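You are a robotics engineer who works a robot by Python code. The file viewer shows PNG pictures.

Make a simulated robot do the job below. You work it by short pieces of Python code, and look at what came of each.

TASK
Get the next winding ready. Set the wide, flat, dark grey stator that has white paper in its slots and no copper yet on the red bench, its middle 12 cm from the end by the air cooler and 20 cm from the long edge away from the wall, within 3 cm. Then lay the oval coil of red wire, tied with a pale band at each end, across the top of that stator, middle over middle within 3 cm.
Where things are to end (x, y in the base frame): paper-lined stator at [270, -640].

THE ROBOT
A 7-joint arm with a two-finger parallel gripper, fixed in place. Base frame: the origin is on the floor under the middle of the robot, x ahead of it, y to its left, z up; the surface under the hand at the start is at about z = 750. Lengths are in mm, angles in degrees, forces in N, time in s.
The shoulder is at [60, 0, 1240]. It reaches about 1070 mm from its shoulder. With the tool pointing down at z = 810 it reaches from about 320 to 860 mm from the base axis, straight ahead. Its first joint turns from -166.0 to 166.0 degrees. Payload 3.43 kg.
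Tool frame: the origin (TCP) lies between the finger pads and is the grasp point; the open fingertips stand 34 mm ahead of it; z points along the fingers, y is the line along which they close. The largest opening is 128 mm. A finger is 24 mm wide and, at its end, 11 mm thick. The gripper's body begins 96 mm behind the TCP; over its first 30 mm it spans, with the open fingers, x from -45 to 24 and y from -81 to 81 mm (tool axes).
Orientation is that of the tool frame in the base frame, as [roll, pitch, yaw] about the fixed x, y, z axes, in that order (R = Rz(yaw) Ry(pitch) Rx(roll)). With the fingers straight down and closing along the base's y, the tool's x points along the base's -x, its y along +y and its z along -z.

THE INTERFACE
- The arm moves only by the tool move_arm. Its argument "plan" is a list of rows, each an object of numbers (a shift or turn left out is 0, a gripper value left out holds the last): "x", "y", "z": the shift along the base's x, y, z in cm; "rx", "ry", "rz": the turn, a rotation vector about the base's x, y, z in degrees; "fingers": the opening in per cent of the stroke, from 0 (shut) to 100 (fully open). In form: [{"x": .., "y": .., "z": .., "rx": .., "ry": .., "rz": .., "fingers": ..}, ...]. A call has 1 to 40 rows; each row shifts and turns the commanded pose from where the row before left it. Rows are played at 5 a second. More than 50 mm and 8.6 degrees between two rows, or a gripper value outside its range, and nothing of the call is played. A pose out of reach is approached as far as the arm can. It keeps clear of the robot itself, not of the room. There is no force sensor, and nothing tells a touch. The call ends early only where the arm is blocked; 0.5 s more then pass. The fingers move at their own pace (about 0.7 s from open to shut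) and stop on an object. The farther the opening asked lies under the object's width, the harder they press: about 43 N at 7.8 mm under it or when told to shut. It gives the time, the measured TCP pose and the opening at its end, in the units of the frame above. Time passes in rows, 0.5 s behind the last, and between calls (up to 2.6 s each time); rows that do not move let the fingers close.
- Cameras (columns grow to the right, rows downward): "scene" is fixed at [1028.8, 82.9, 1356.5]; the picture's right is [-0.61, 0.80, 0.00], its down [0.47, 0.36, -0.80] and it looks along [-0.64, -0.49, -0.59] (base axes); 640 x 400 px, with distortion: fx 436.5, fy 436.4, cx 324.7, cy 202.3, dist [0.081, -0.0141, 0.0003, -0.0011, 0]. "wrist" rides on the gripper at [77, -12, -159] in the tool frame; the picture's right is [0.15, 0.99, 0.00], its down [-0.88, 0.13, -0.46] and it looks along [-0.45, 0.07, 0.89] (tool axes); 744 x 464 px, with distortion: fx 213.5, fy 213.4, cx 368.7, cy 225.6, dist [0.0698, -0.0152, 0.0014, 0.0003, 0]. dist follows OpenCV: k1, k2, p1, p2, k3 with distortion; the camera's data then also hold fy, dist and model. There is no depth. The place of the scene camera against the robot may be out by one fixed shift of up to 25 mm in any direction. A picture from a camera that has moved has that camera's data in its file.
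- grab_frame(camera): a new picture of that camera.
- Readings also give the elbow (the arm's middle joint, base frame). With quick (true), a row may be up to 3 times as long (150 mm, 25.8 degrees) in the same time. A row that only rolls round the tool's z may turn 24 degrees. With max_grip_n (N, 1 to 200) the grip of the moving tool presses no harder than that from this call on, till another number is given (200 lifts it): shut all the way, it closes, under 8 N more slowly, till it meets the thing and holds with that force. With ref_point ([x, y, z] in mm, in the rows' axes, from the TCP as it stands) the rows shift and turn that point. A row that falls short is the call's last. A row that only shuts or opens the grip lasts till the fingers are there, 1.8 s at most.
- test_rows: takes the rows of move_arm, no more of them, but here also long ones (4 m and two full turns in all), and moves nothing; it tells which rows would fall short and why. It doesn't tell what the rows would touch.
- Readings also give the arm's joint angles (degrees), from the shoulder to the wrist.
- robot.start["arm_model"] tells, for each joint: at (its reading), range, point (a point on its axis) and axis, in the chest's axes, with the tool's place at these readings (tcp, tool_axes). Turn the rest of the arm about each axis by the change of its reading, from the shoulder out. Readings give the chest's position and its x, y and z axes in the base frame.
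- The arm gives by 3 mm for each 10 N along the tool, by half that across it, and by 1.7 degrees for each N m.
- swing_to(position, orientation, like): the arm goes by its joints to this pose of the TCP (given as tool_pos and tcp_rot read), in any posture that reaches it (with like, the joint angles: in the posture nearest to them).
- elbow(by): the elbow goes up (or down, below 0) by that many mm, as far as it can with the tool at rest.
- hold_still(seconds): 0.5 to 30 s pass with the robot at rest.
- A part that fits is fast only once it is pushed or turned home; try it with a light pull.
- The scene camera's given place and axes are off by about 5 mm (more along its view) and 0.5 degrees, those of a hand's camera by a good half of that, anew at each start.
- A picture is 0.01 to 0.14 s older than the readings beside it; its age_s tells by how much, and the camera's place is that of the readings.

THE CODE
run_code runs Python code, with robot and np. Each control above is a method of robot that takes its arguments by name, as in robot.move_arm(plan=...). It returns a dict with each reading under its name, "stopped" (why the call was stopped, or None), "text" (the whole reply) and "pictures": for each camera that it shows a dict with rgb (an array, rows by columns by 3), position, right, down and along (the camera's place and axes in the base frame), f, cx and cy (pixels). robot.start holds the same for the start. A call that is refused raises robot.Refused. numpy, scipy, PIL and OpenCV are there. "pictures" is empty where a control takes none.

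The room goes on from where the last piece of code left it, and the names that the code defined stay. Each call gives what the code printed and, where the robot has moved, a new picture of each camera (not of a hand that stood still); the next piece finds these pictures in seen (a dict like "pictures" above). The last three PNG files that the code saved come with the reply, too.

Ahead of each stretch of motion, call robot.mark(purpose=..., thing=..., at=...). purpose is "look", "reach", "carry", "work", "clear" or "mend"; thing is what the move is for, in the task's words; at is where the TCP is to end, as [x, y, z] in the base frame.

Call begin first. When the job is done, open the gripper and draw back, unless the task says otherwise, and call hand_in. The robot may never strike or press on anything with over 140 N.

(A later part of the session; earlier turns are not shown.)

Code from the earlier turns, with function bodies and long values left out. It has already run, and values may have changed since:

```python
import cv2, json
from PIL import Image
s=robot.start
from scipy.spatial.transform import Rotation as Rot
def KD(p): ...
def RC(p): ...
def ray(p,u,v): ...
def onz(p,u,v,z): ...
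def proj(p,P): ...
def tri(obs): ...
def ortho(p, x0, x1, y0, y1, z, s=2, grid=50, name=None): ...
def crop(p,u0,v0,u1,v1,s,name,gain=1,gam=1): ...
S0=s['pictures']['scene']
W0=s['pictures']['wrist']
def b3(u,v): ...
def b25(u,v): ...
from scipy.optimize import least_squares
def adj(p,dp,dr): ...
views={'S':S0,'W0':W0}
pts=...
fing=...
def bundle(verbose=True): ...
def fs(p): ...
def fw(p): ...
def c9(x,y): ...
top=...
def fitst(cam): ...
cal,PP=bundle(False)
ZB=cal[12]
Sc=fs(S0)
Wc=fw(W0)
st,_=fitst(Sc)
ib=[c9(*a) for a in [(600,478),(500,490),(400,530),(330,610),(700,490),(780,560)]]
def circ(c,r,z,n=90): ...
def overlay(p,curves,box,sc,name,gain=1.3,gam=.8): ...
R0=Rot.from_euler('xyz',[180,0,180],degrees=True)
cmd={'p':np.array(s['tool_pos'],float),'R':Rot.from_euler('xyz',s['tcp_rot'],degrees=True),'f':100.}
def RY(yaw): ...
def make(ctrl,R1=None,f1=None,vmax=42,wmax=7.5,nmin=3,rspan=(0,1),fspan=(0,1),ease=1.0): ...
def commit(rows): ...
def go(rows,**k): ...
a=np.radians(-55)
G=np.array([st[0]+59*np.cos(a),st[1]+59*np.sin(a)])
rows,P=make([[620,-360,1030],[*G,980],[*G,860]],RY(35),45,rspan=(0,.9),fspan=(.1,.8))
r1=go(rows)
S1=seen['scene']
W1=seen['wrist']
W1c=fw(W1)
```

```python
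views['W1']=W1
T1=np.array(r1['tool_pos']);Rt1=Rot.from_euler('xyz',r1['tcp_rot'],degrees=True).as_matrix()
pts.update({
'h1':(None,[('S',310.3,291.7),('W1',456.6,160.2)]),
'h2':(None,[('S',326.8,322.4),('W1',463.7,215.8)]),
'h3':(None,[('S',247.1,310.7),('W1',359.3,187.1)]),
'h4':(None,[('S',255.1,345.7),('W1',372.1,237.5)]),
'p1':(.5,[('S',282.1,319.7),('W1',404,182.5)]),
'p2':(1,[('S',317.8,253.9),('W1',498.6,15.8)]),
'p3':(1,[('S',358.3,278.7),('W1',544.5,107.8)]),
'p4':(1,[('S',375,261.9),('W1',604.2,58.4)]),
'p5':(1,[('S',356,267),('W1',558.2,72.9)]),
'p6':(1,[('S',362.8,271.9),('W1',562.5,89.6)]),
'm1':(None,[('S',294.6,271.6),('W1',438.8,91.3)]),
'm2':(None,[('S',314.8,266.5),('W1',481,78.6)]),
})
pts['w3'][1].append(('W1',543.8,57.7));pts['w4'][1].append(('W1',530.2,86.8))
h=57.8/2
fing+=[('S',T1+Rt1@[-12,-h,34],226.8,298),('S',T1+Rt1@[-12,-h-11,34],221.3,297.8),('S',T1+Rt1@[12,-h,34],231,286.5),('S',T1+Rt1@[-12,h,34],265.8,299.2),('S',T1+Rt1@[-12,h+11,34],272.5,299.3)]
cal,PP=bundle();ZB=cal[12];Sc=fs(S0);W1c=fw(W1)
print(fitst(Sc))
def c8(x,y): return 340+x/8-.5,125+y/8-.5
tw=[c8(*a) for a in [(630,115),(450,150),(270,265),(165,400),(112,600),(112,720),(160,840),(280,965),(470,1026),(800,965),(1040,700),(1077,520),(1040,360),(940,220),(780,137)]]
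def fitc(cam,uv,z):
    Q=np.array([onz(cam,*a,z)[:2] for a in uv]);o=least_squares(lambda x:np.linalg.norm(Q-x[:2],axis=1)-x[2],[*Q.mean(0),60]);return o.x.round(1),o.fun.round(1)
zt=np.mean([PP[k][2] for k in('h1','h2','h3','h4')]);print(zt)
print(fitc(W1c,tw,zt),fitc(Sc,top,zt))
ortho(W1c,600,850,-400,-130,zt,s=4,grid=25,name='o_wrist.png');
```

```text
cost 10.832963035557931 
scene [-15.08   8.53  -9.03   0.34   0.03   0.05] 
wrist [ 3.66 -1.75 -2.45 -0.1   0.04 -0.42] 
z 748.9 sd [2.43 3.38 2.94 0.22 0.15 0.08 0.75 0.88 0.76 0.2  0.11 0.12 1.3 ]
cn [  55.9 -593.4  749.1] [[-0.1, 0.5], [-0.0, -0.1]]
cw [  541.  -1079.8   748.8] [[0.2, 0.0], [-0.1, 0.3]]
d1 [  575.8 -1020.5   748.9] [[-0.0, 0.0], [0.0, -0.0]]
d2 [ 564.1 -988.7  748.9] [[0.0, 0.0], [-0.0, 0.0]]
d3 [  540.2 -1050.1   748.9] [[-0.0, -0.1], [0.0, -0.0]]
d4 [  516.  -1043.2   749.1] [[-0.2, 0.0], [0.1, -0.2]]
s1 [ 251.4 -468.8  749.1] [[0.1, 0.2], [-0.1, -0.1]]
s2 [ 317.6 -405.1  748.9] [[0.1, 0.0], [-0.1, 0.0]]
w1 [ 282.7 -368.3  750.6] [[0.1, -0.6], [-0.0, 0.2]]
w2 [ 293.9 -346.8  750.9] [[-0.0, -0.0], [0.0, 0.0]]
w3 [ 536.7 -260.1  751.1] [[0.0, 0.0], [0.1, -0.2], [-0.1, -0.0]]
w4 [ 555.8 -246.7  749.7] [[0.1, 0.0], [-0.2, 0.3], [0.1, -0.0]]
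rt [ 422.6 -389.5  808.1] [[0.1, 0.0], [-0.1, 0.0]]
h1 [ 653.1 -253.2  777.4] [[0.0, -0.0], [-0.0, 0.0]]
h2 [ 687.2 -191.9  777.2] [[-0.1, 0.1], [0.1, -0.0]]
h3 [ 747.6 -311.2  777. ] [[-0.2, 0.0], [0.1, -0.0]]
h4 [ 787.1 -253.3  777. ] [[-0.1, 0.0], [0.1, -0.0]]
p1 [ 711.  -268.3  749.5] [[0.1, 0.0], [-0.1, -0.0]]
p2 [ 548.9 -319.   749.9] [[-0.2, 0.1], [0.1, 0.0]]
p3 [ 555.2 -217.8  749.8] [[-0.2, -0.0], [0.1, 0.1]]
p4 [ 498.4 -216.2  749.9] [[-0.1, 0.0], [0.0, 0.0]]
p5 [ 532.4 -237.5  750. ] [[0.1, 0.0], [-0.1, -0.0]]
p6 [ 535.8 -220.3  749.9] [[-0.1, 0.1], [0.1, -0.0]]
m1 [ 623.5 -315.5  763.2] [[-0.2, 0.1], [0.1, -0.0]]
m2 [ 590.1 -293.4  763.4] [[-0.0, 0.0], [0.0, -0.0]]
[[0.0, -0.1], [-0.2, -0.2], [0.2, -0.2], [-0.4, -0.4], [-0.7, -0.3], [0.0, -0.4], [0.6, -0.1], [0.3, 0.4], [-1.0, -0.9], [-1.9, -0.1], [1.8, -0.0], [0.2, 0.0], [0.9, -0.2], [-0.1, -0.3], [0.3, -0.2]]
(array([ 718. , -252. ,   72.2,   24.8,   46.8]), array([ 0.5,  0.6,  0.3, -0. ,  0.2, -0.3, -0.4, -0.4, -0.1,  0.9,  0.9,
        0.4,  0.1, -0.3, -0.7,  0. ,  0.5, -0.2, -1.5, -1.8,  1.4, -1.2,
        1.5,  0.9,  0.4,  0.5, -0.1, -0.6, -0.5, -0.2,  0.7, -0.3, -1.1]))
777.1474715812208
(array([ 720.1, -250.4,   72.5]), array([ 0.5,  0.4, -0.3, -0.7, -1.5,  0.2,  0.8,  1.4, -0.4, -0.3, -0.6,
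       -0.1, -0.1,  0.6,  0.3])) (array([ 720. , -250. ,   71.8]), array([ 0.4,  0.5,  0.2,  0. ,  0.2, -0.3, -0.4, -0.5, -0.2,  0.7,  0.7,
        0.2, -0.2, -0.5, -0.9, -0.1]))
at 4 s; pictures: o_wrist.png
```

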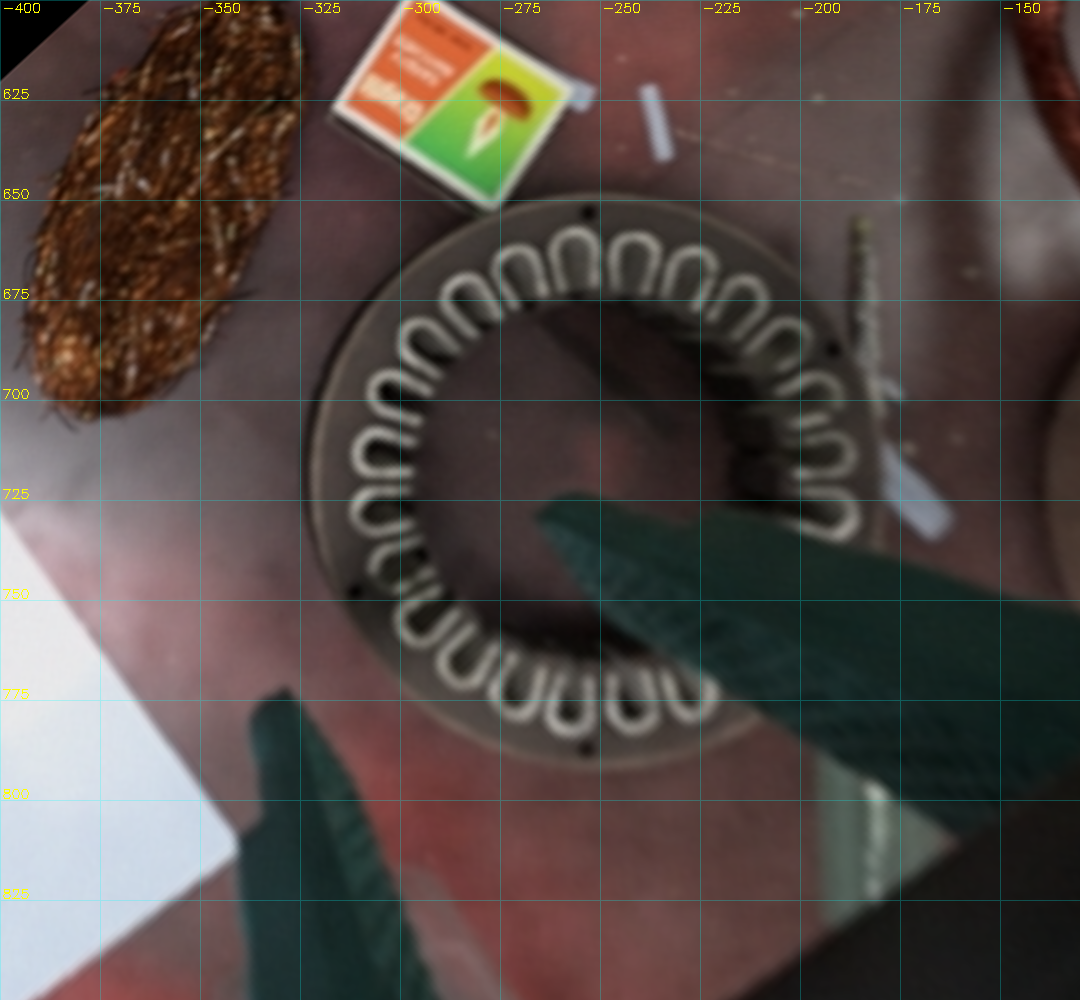

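```python
SC=np.array([720.,-250.3]);G=SC+58.5*np.array([np.cos(a),np.sin(a)])
off=np.array(r1['tool_pos'])-cmd['p']
Gc=G-off[:2]*.8
robot.mark(purpose='reach',thing='paper-lined stator',at=[float(G[0]),float(G[1]),786.5])
rows,P=make([[*Gc,835],[*Gc,815],[*Gc,786]],vmax=22,nmin=5)
print(P.round(1))
r2=go(rows+[dict(fingers=45),dict(fingers=0)])
```

```text
[[ 745.4 -302.   860. ]
 [ 746.7 -301.4  855.2]
 [ 749.6 -300.   841.9]
 [ 751.8 -299.   823.4]
 [ 752.5 -298.6  804.7]
 [ 752.6 -298.6  791. ]
 [ 752.6 -298.6  786. ]]
time_s: 6.0
tool_pos: [752.9, -297.2, 784.6]
tcp_rot: [179.8, 0.0, -145.1]
opening: 27.6
joint angles: [-0.1, 73.0, 88.3, 48.1, -76.0, -80.1, -83.9]
elbow: [477.4, -39.3, 1113.7]
joints allow a turn about the tool's z of: [250.0, -90.0]
chest position: [59.2, -0.3, 1240.9]
chest axes: [[1.0, 0.0002, 0.0001], [-0.0002, 1.0, 0.0], [-0.0001, 0.0, 1.0]]
stopped None cmd [ 752.6 -298.6  786. ] [ 180.    0. -145.]
at 6 s; pictures: scene, wrist
```

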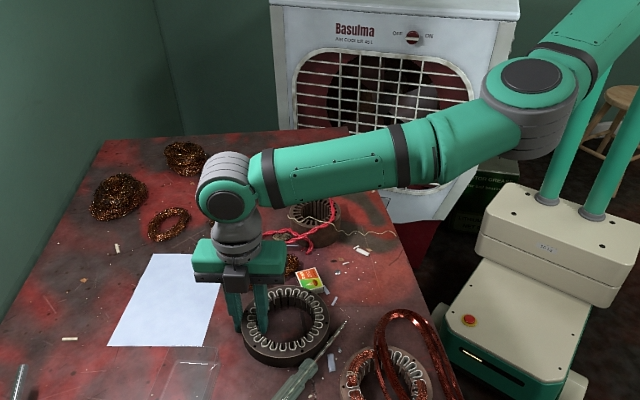

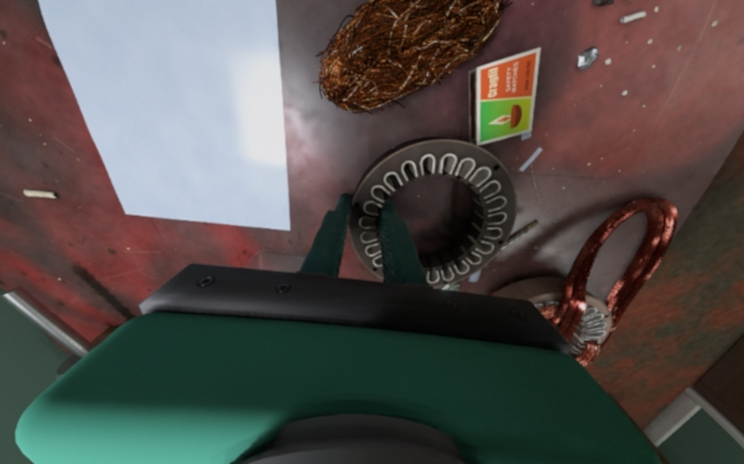

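```python
W2=seen['wrist'];S2=seen['scene']
TG=np.array([279.,-648.])
ap=np.radians(-55-60)
robot.mark(purpose='carry',thing='paper-lined stator',at=[float(TG[0]+58.5*np.cos(ap)),float(TG[1]+58.5*np.sin(ap)),786.])
rows,P=make([cmd['p']+[0,0,60]],vmax=18,nmin=5)
print(P[:,2].round())
r3=go(rows)
W3=seen['wrist']
```

```text
[786. 790. 801. 816. 831. 842. 846.]
time_s: 8.2
tool_pos: [755.4, -297.5, 845.5]
tcp_rot: [-179.9, -0.2, -145.1]
opening: 27.6
joint angles: [-2.2, 76.5, 86.5, 53.4, -77.3, -84.5, -86.3]
elbow: [484.5, -24.4, 1140.6]
joints allow a turn about the tool's z of: [250.0, -90.0]
chest position: [58.9, -0.4, 1240.9]
chest axes: [[1.0, 0.0006, -0.0002], [-0.0006, 1.0, 0.0001], [0.0002, -0.0001, 1.0]]
stopped None cmd [ 752.6 -298.6  846. ] [ 180.    0. -145.]
at 8 s; pictures: scene, wrist
```

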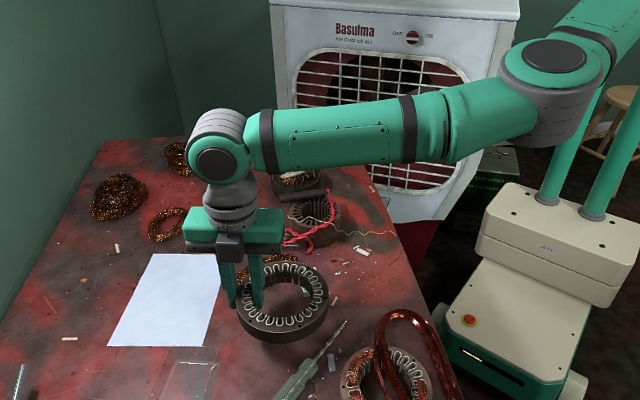

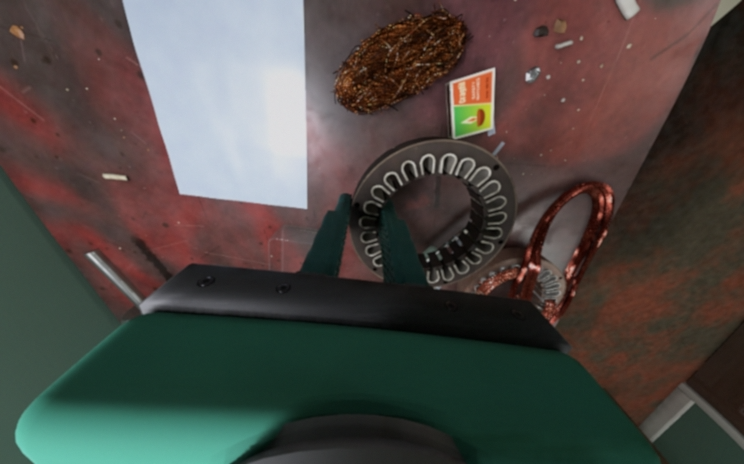

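```python
A=onz(Sc,298,80,900);B=onz(Sc,470,102,900);d=(B-A)/np.linalg.norm(B-A);print(A.round(),B.round(),d.round(2))
n=np.array([d[1],-d[0],0]);print('normal',n)
o=Sc['position']
for uv in [(270,5),(519,20),(279,128)]:
    rr=ray(Sc,*uv);t=((PP['cn']-o)@n)/(rr@n);print(uv,(o+t*rr).round())
e1=PP['cw']-PP['cn'];e1/=np.linalg.norm(e1)
q=onz(Sc,419,289,ZB); e2=q-PP['cn'];e2/=np.linalg.norm(e2)
def dists(c):
    v=np.array(c[:2])-PP['cn'][:2];return abs(v[0]*e1[1]-v[1]*e1[0]).round(1),abs(v[0]*e2[1]-v[1]*e2[0]).round(1)
print(dists([270,-640]),dists([279,-648]),dists([277,-646]))
TG=np.array([277.,-647.]);YP=-30
GP=TG+58.5*np.array([np.cos(np.radians(YP-90)),np.sin(np.radians(YP-90))]);print(GP)
rows,P=make([[752,-299,960],[640,-420,950],[360,-620,950],[*GP,960],[*GP,825]],RY(YP),vmax=36,rspan=(.08,.88),ease=1.25)
print(len(rows),P.round())
print(robot.test_rows(plan=rows+[dict(z=-4)])['text'])
```

```text
[ 159. -691.  900.] [  15. -256.  900.] [-0.31  0.95  0.  ]
normal [0.9493023  0.31436467 0.        ]
(270, 5) [ 127. -807. 1067.]
(519, 20) [ -69. -215. 1078.]
(279, 128) [ 127. -807.  705.]
(np.float64(118.7), np.float64(187.5)) (np.float64(119.4), np.float64(199.5)) (np.float64(119.4), np.float64(196.7))
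[ 247.75       -697.66248612]
25 [[ 753. -299.  846.]
 [ 752. -299.  851.]
 [ 751. -301.  867.]
 [ 743. -309.  889.]
 [ 725. -325.  908.]
 [ 702. -346.  922.]
 [ 676. -369.  930.]
 [ 650. -391.  936.]
 [ 624. -413.  940.]
 [ 597. -435.  943.]
 [ 570. -457.  945.]
 [ 542. -479.  946.]
 [ 515. -500.  946.]
 [ 487. -522.  946.]
 [ 459. -543.  945.]
 [ 432. -564.  943.]
 [ 404. -585.  941.]
 [ 376. -606.  937.]
 [ 348. -626.  932.]
 [ 320. -646.  925.]
 [ 294. -665.  913.]
 [ 270. -682.  894.]
 [ 255. -693.  870.]
 [ 249. -697.  846.]
 [ 248. -698.  830.]
 [ 248. -698.  825.]]
every row is in reach
at 8 s; pictures: scene, wrist
```

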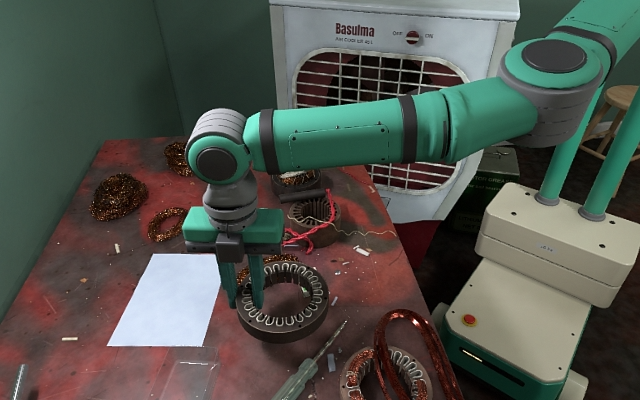

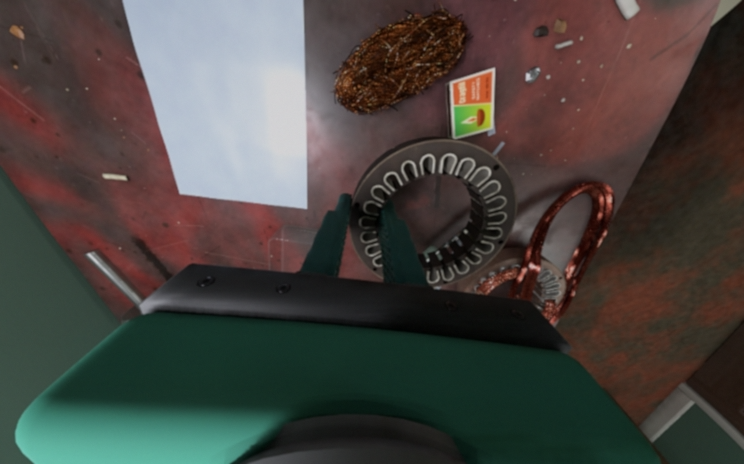

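```python
robot.mark(purpose='carry',thing='paper-lined stator',at=[float(GP[0]),float(GP[1]),785.])
r4=go(rows)
```

```text
time_s: 14.2
tool_pos: [248.0, -699.5, 824.2]
tcp_rot: [-179.7, -0.2, 150.0]
opening: 27.6
joint angles: [44.4, 75.2, 89.7, 63.0, -76.9, -83.4, -78.1]
elbow: [333.0, -322.9, 1129.2]
joints allow a turn about the tool's z of: [250.0, -90.0]
chest position: [59.3, -0.7, 1240.9]
chest axes: [[1.0, 0.0, 0.0], [0.0, 1.0, 0.0003], [0.0, -0.0003, 1.0]]
stopped None cmd [ 247.8 -697.7  825. ] [180.  -0. 150.]
at 14 s; pictures: scene, wrist
```

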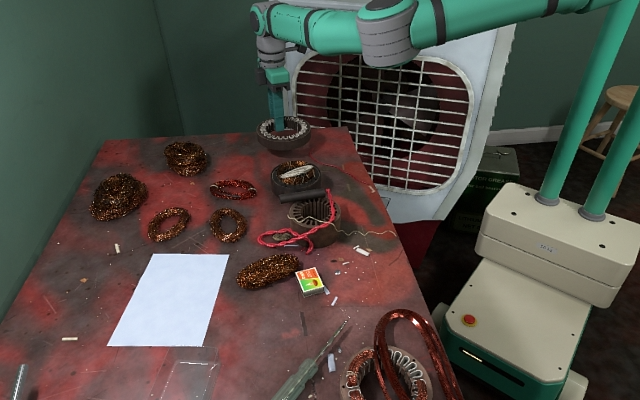

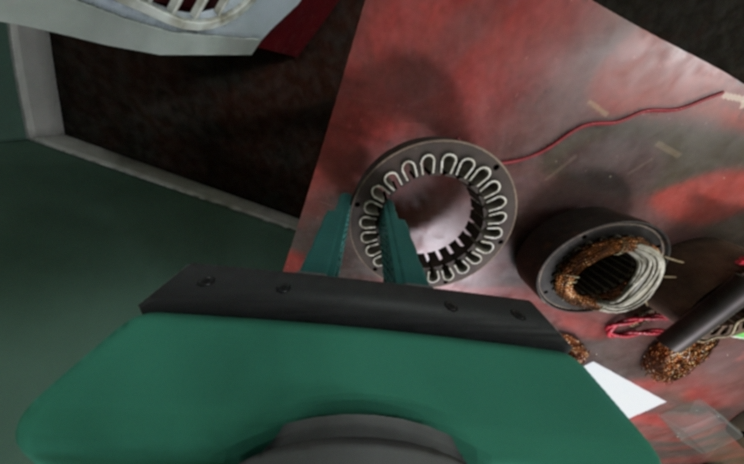

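```python
W4=seen['wrist'];S4=seen['scene'];W4c=fw(W4)
def tool(r): return np.array(r['tool_pos']),Rot.from_euler('xyz',r['tcp_rot'],degrees=True).as_matrix()
T2,Rt2=tool(r2);T4,Rt4=tool(r4)
loc=Rt2.T@(np.array([*SC,777.1])-T2);c4=T4+Rt4@loc;print(loc,c4,dists(c4))
overlay(W4c,[(circ(c4,72,c4[2]),(0,255,0)),(circ(c4,46.5,c4[2]),(0,255,255)),(circ(c4,72,ZB),(255,255,0))],(330,110,570,300),6,'c1.png',gain=1.4)
ortho(W4c,100,500,-850,-400,ZB,s=2.5,name='o_wrist.png');
for uv in [(365,2),(335,104),(313,177),(284,270)]:
    p=onz(W4c,*uv,ZB);print(p.round(1),dists(p))
for uv in [(595,2),(660,37),(740,80)]:
    p=onz(W4c,*uv,ZB);print(p.round(1),dists(p))
```

```text
[ 0.14935525 57.26219331  7.69992927] [ 276.45701838 -649.85644169  816.20092359] (np.float64(116.3), np.float64(198.9))
[ 104.  -639.7  748.9] (np.float64(1.4), np.float64(66.7))
[ 155.8 -691.7  748.9] (np.float64(1.4), np.float64(140.1))
[ 208.8 -744.8  748.9] (np.float64(1.4), np.float64(215.0))
[ 307.1 -842.3  748.9] (np.float64(2.2), np.float64(353.5))
[ 172.8 -475.7  748.9] (np.float64(165.9), np.float64(3.9))
[ 216.  -426.1  748.9] (np.float64(231.5), np.float64(1.1))
[ 275.6 -354.6  748.9] (np.float64(324.2), np.float64(4.7))
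at 14 s; pictures: c1.png, o_wrist.png
```

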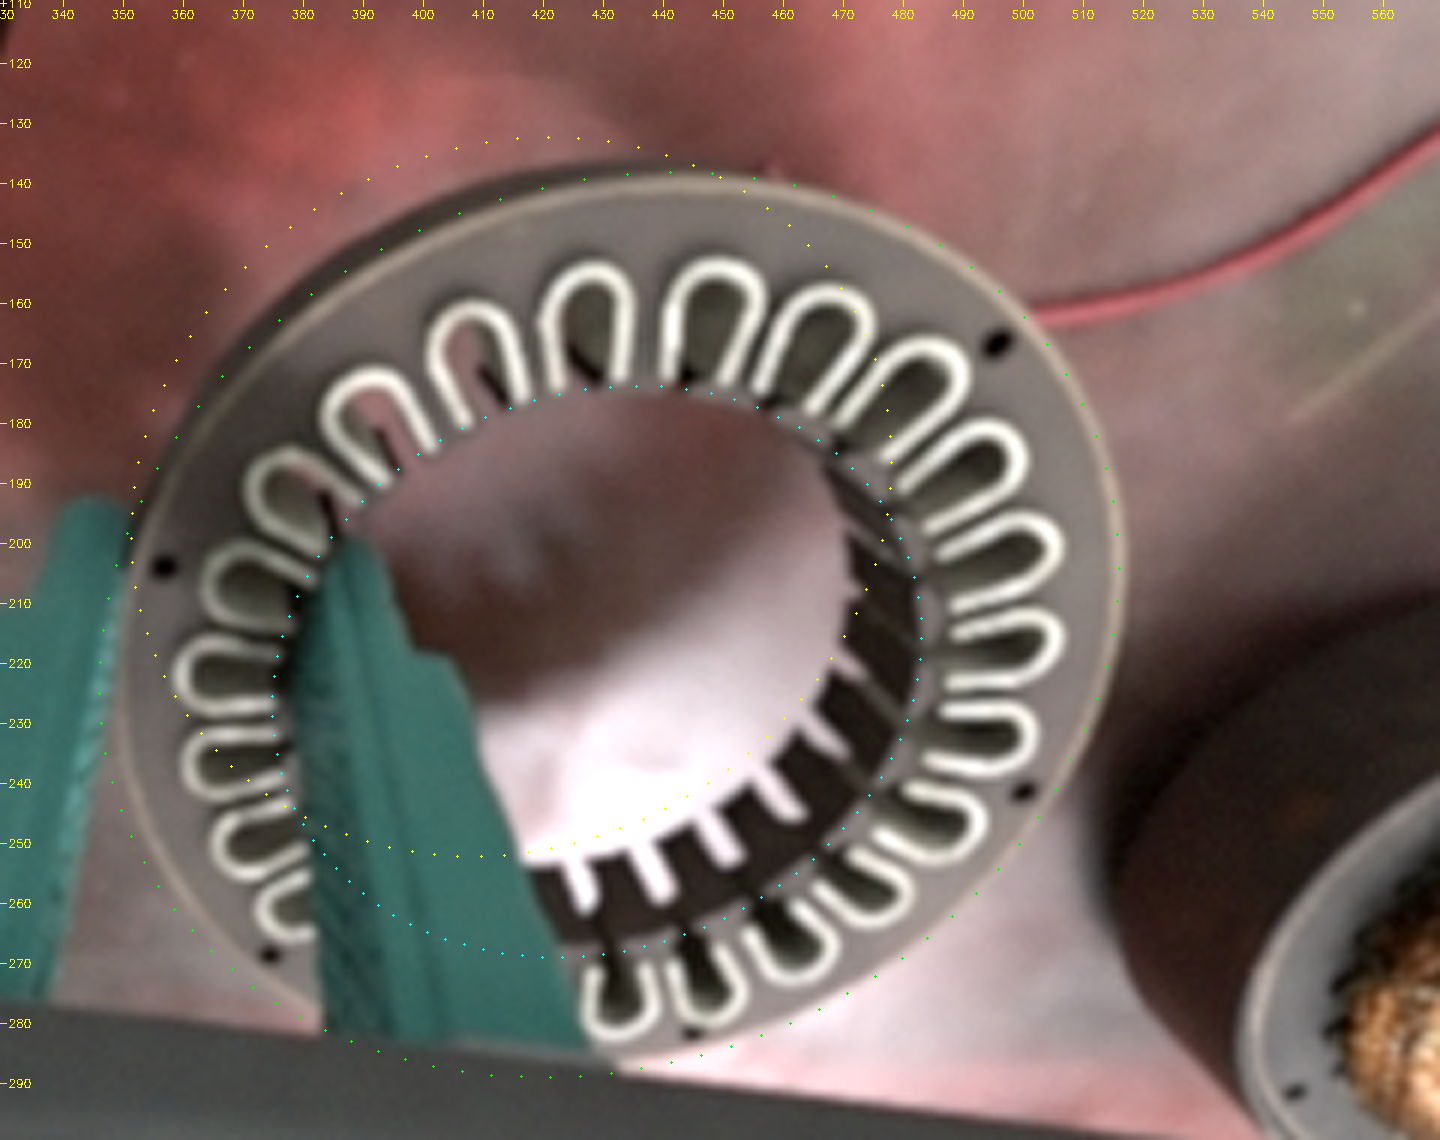

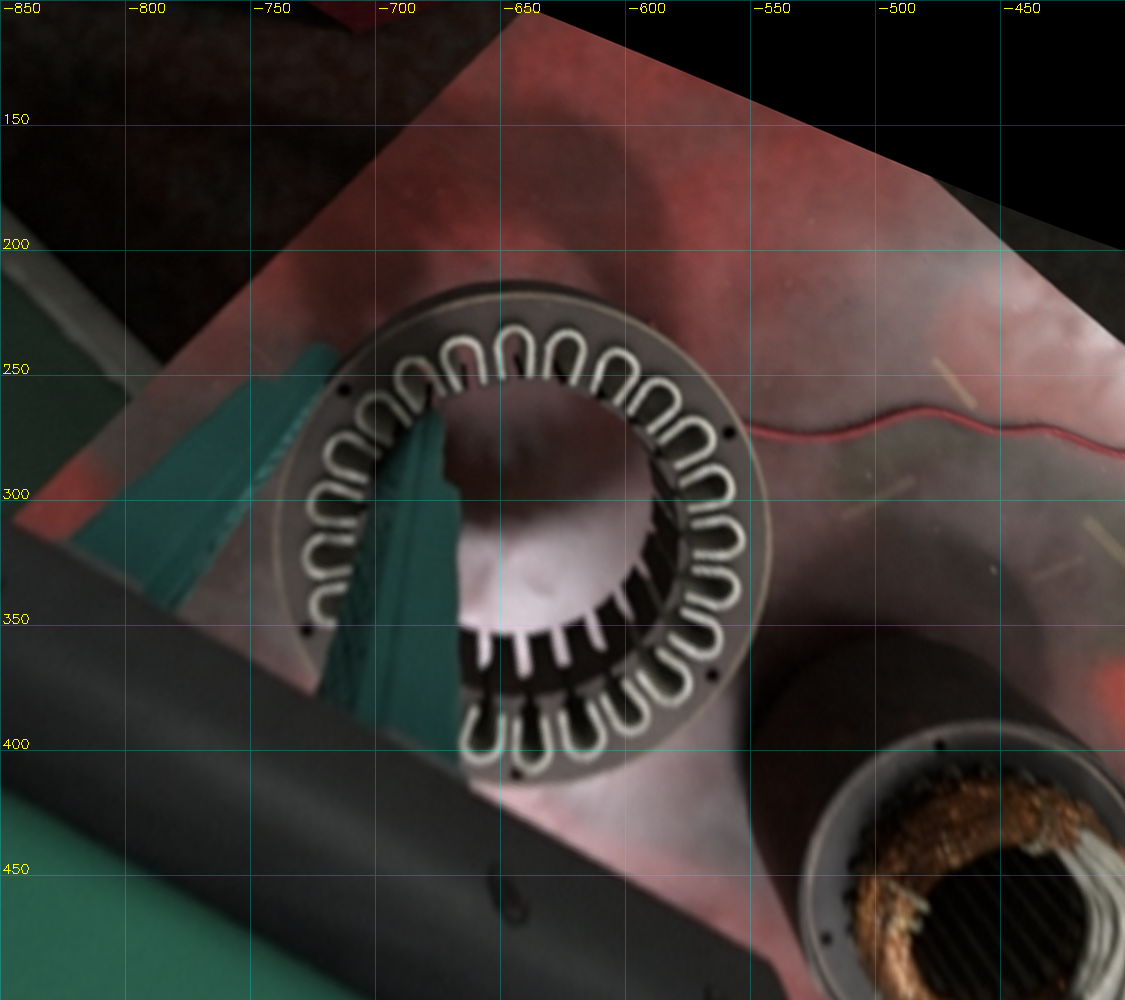

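```python
rows,P=make([cmd['p']+[2.3,0,-15],cmd['p']+[2.3,0,-40]],vmax=11,nmin=5)
print(P.round(1))
r5=go(rows)
W5=r5['pictures'].get('wrist');print(r5['pictures'].keys())
```

```text
[[ 247.8 -697.7  825. ]
 [ 248.1 -697.7  822.3]
 [ 248.9 -697.7  815. ]
 [ 249.6 -697.7  805. ]
 [ 249.9 -697.7  795. ]
 [ 250.  -697.7  787.7]
 [ 250.  -697.7  785. ]]
time_s: 15.7
tool_pos: [250.1, -698.3, 786.2]
tcp_rot: [179.8, -0.2, 150.0]
opening: 27.6
joint angles: [45.7, 72.7, 90.8, 59.5, -75.4, -80.9, -76.5]
elbow: [323.2, -326.3, 1110.9]
joints allow a turn about the tool's z of: [250.0, -100.0]
chest position: [59.3, -0.8, 1240.9]
chest axes: [[1.0, 0.0, 0.0], [0.0, 1.0, 0.0004], [0.0, -0.0004, 1.0]]
stopped None cmd [ 250.  -697.7  785. ] [180.  -0. 150.]
dict_keys([])
at 16 s; pictures: scene, wrist
```

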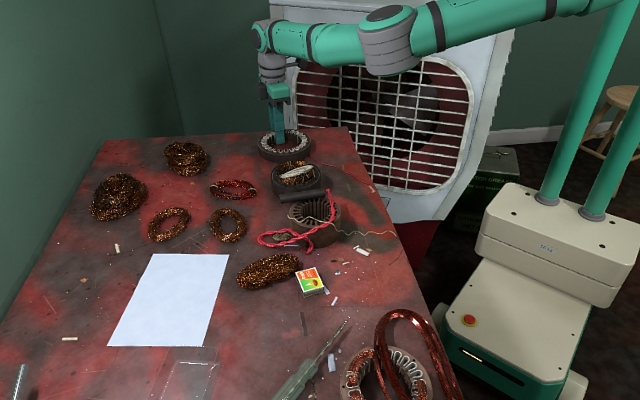

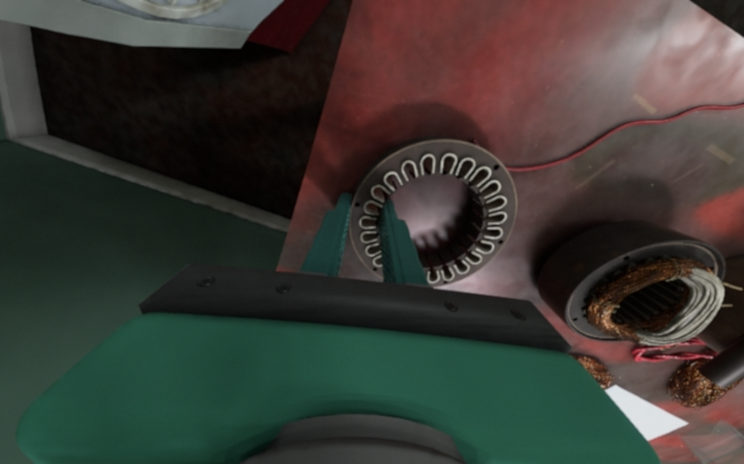

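```python
W0c=fw(W0)
cA=tri([(Sc,213.3,184.8),(W0c,288.8,257.7)]);cB=tri([(Sc,252,188.2),(W0c,325.3,244.6)]);print(cA,cB)
CC=(onz(W0c,306.2,249.6,ZB+8)+onz(Sc,232.7,189.3,ZB+8))/2;print(CC,onz(W0c,306.2,249.6,ZB+8),onz(Sc,232.7,189.3,ZB+8))
d=cB[0]-cA[0];YC=np.degrees(np.arctan2(d[1],d[0]))-180;print(YC)
assert abs(YC+60)<8 and np.linalg.norm(CC[:2]-[500,-614])<12
robot.mark(purpose='clear',thing='paper-lined stator',at=[250.,-698.,830.])
r6=go([dict(fingers=44)])
robot.mark(purpose='reach',thing='oval coil of red wire',at=[float(CC[0]),float(CC[1]),786.])
p0=cmd['p'].copy()
rows,P=make([p0+[0,0,70],p0+[0,0,130],[CC[0]-40,CC[1]-15,905],[CC[0],CC[1],890],[CC[0],CC[1],850]],RY(YC),72,vmax=36,rspan=(.2,.9),fspan=(.25,.8),ease=.8)
print(P.round())
r7=go(rows)
```

```text
(array([ 522.27336326, -653.13653643,  762.88655669]), [array([0.5, 0.3]), array([-0.5,  0.3])]) (array([ 475.29920579, -570.23656277,  761.65102721]), [array([1. , 0.5]), array([-1. ,  0.6])])
[ 499.26155319 -612.31723177  756.91165077] [ 496.69010427 -612.96768612  756.91165077] [ 501.83300211 -611.66677742  756.91165077]
-60.462522642735806
time_s: 17.1
tool_pos: [250.1, -698.5, 785.7]
tcp_rot: [179.8, -0.2, 150.0]
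opening: 56.4
joint angles: [45.8, 72.6, 90.6, 59.3, -75.3, -80.8, -76.3]
elbow: [320.2, -326.8, 1107.4]
joints allow a turn about the tool's z of: [250.0, -100.0]
chest position: [59.2, -0.5, 1240.9]
chest axes: [[1.0, 0.0, 0.0001], [0.0, 1.0, 0.0001], [-0.0001, -0.0001, 1.0]]
stopped None cmd [ 250.  -697.7  785. ] [180.  -0. 150.]
[[ 250. -698.  785.]
 [ 250. -698.  794.]
 [ 252. -697.  818.]
 [ 263. -693.  849.]
 [ 289. -685.  872.]
 [ 320. -674.  885.]
 [ 354. -663.  891.]
 [ 387. -651.  894.]
 [ 421. -639.  893.]
 [ 455. -628.  888.]
 [ 484. -618.  877.]
 [ 498. -613.  859.]
 [ 499. -612.  850.]]
time_s: 19.9
tool_pos: [500.6, -612.6, 849.4]
tcp_rot: [-179.8, -0.2, 119.9]
opening: 92.8
joint angles: [28.3, 78.5, 90.2, 54.3, -81.1, -83.2, -22.8]
elbow: [414.6, -238.1, 1153.4]
joints allow a turn about the tool's z of: [190.0, -150.0]
chest position: [59.2, -0.4, 1240.9]
chest axes: [[1.0, 0.0, 0.0], [0.0, 1.0, 0.0001], [0.0, -0.0001, 1.0]]
stopped None cmd [ 499.3 -612.3  850. ] [180.    0.  119.5]
at 20 s; pictures: scene, wrist
```

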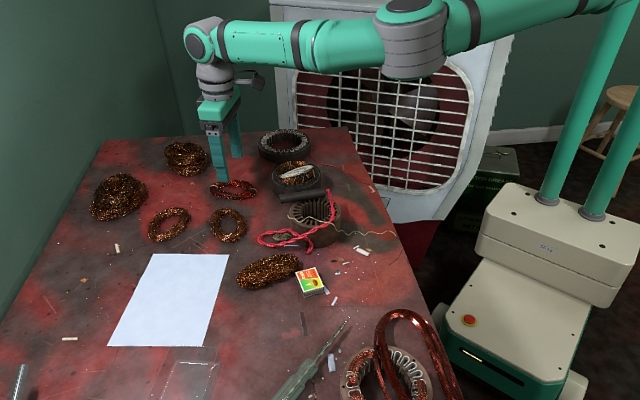

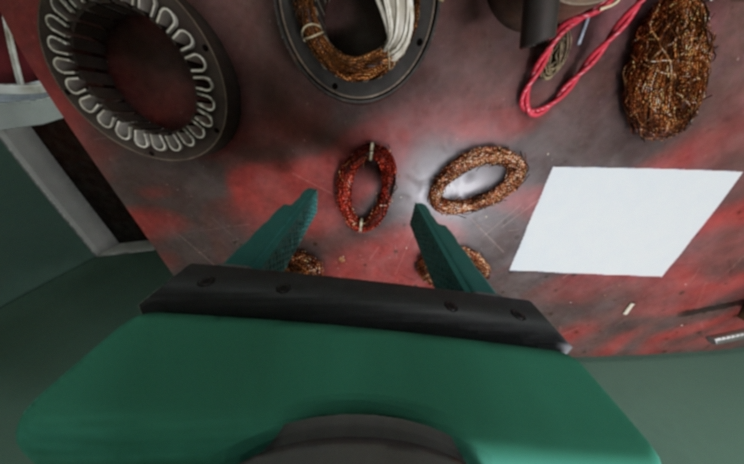

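```python
W7=seen['wrist'];S7=seen['scene'];W7c=fw(W7);S7c=fs(S7)
ortho(W7c,420,640,-720,-480,ZB+8,s=5,grid=20,name='o_wrist.png')
ortho(W7c,180,380,-750,-550,ZB+28,s=5,grid=20,name='o2.png')
crop(W7,320,130,420,245,9,'c1.png',gain=1.4,gam=.8);
```

```text
at 20 s; pictures: o_wrist.png, o2.png, c1.png
```

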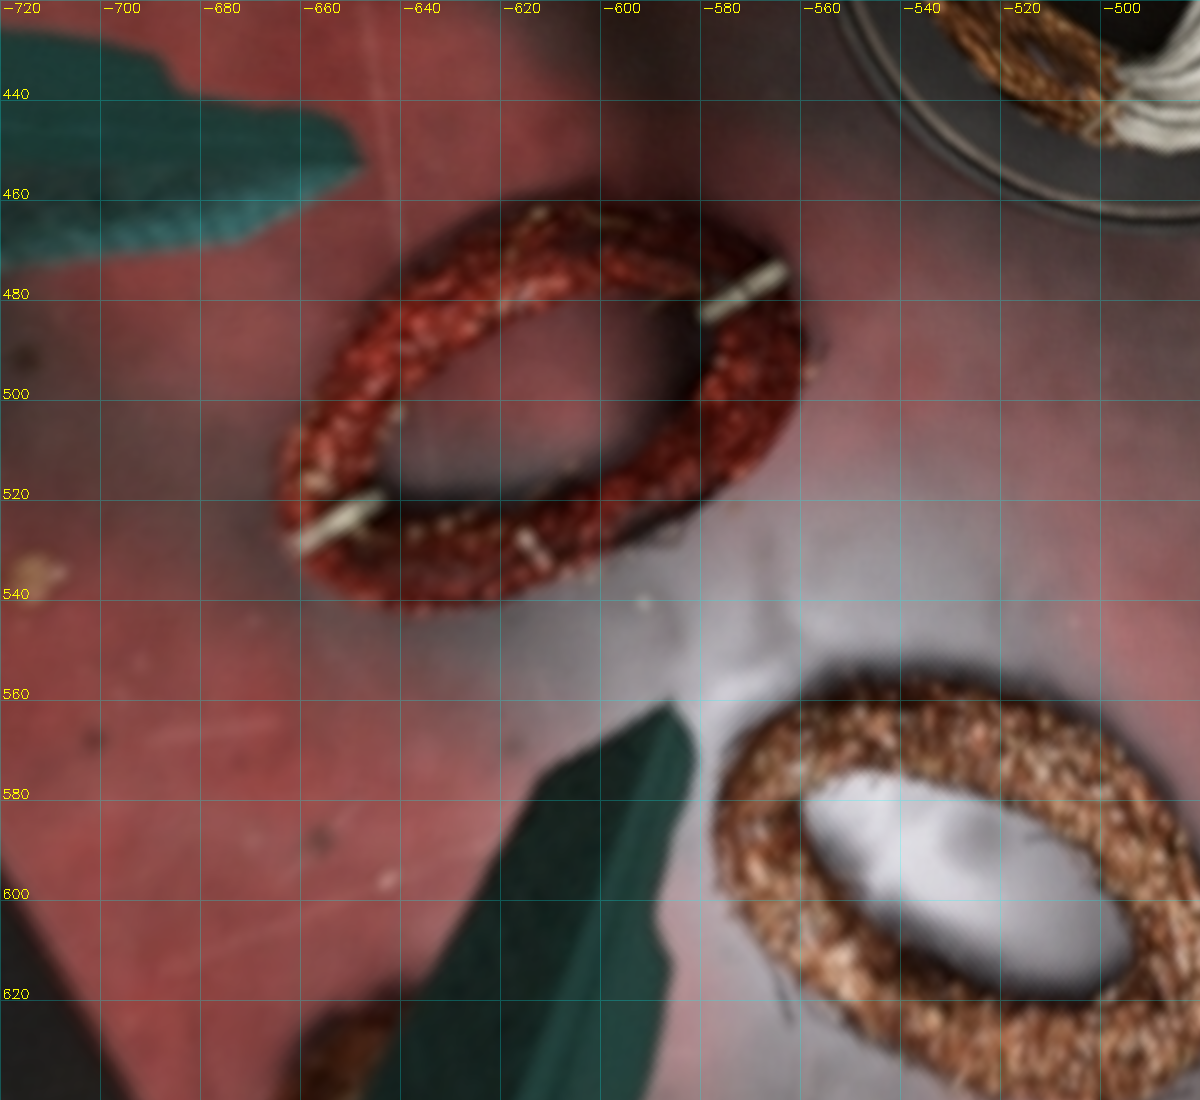

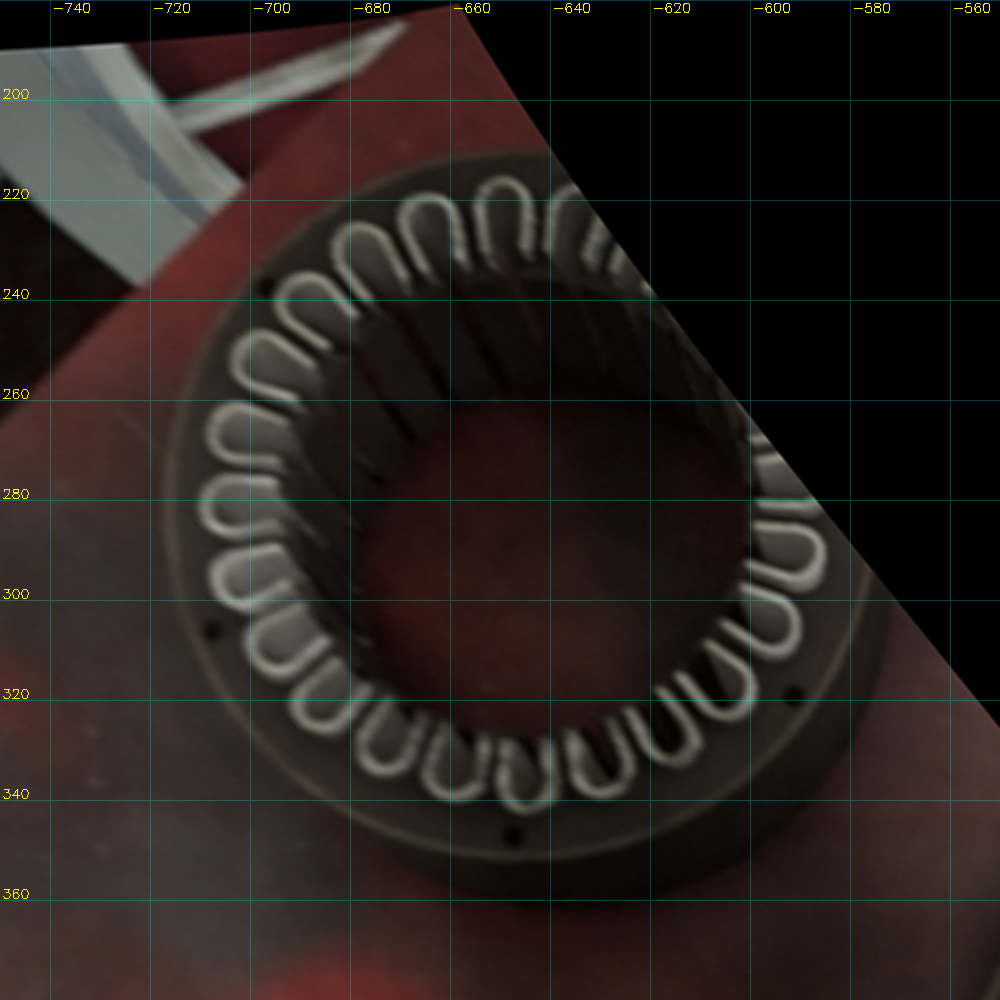

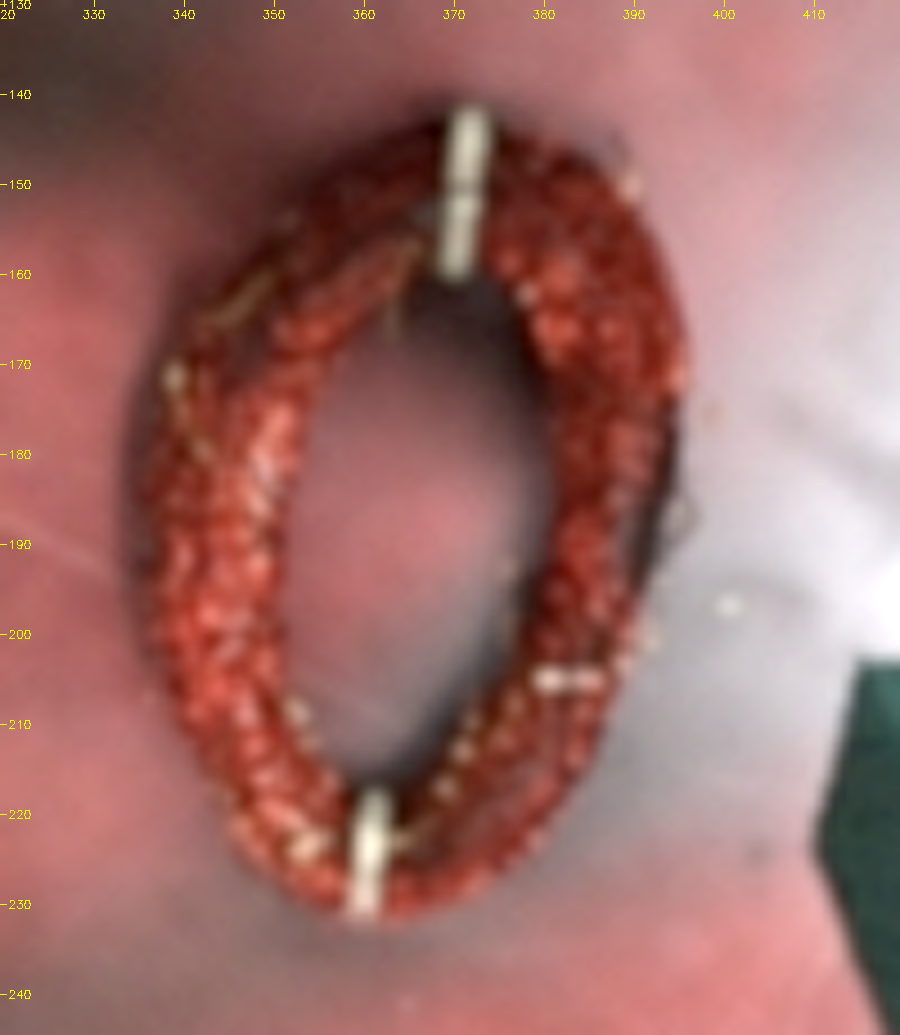

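```python
robot.mark(purpose='reach',thing='oval coil of red wire',at=[501.,-611.,786.5])
rows,P=make([[500,-610.8,820],[500,-610.8,787]],vmax=18,nmin=5)
print(P.round(1))
r8=go(rows+[dict(fingers=72),dict(fingers=0)],max_grip_n=20)
```

```text
[[ 499.3 -612.3  850. ]
 [ 499.4 -612.1  845.8]
 [ 499.6 -611.6  834.3]
 [ 499.8 -611.2  818.5]
 [ 500.  -610.9  802.8]
 [ 500.  -610.8  791.2]
 [ 500.  -610.8  787. ]]
time_s: 23.8
tool_pos: [500.9, -611.3, 787.0]
tcp_rot: [-179.9, -0.1, 119.3]
opening: 54.7
joint angles: [30.4, 74.5, 91.8, 48.7, -79.5, -78.6, -19.8]
elbow: [400.7, -246.9, 1118.5]
joints allow a turn about the tool's z of: [190.0, -150.0]
chest position: [59.2, -0.5, 1240.9]
chest axes: [[1.0, 0.0, 0.0001], [0.0, 1.0, 0.0001], [-0.0001, -0.0001, 1.0]]
stopped None cmd [ 500.  -610.8  787. ] [180.    0.  119.5]
at 24 s; pictures: scene, wrist
```

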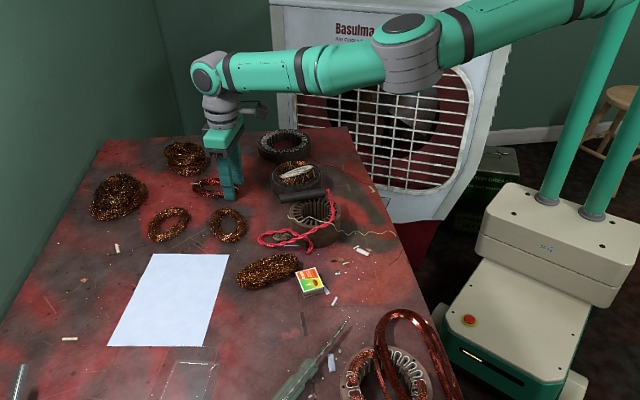

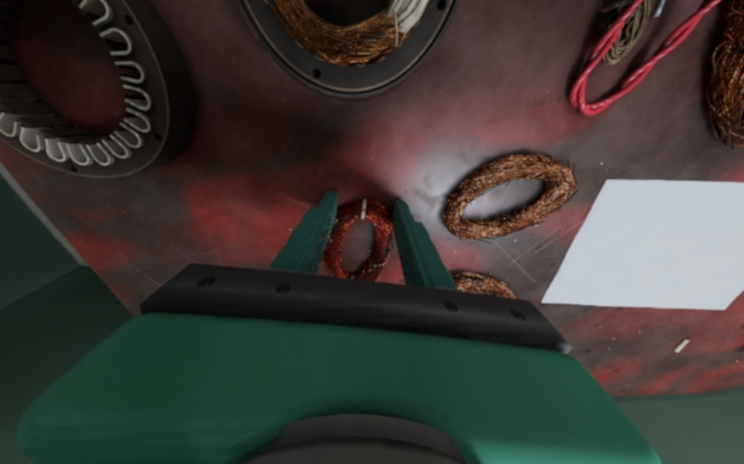

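```python
W8=seen['wrist'];S8=seen['scene'];W8c=fw(W8);S8c=fs(S8)
g=robot.grab_frame(camera='wrist');print(g['text'])
ortho(W8c,420,640,-740,-500,ZB+8,s=5,grid=20,name='o_wrist.png')
crop(g['pictures']['wrist'],300,170,430,295,9,'c1.png',gain=1.8,gam=.7)
crop(S8,175,140,275,220,12,'c2.png',gain=1.4,gam=.8);
```

```text
taken
at 24 s; pictures: o_wrist.png, c1.png, c2.png
```

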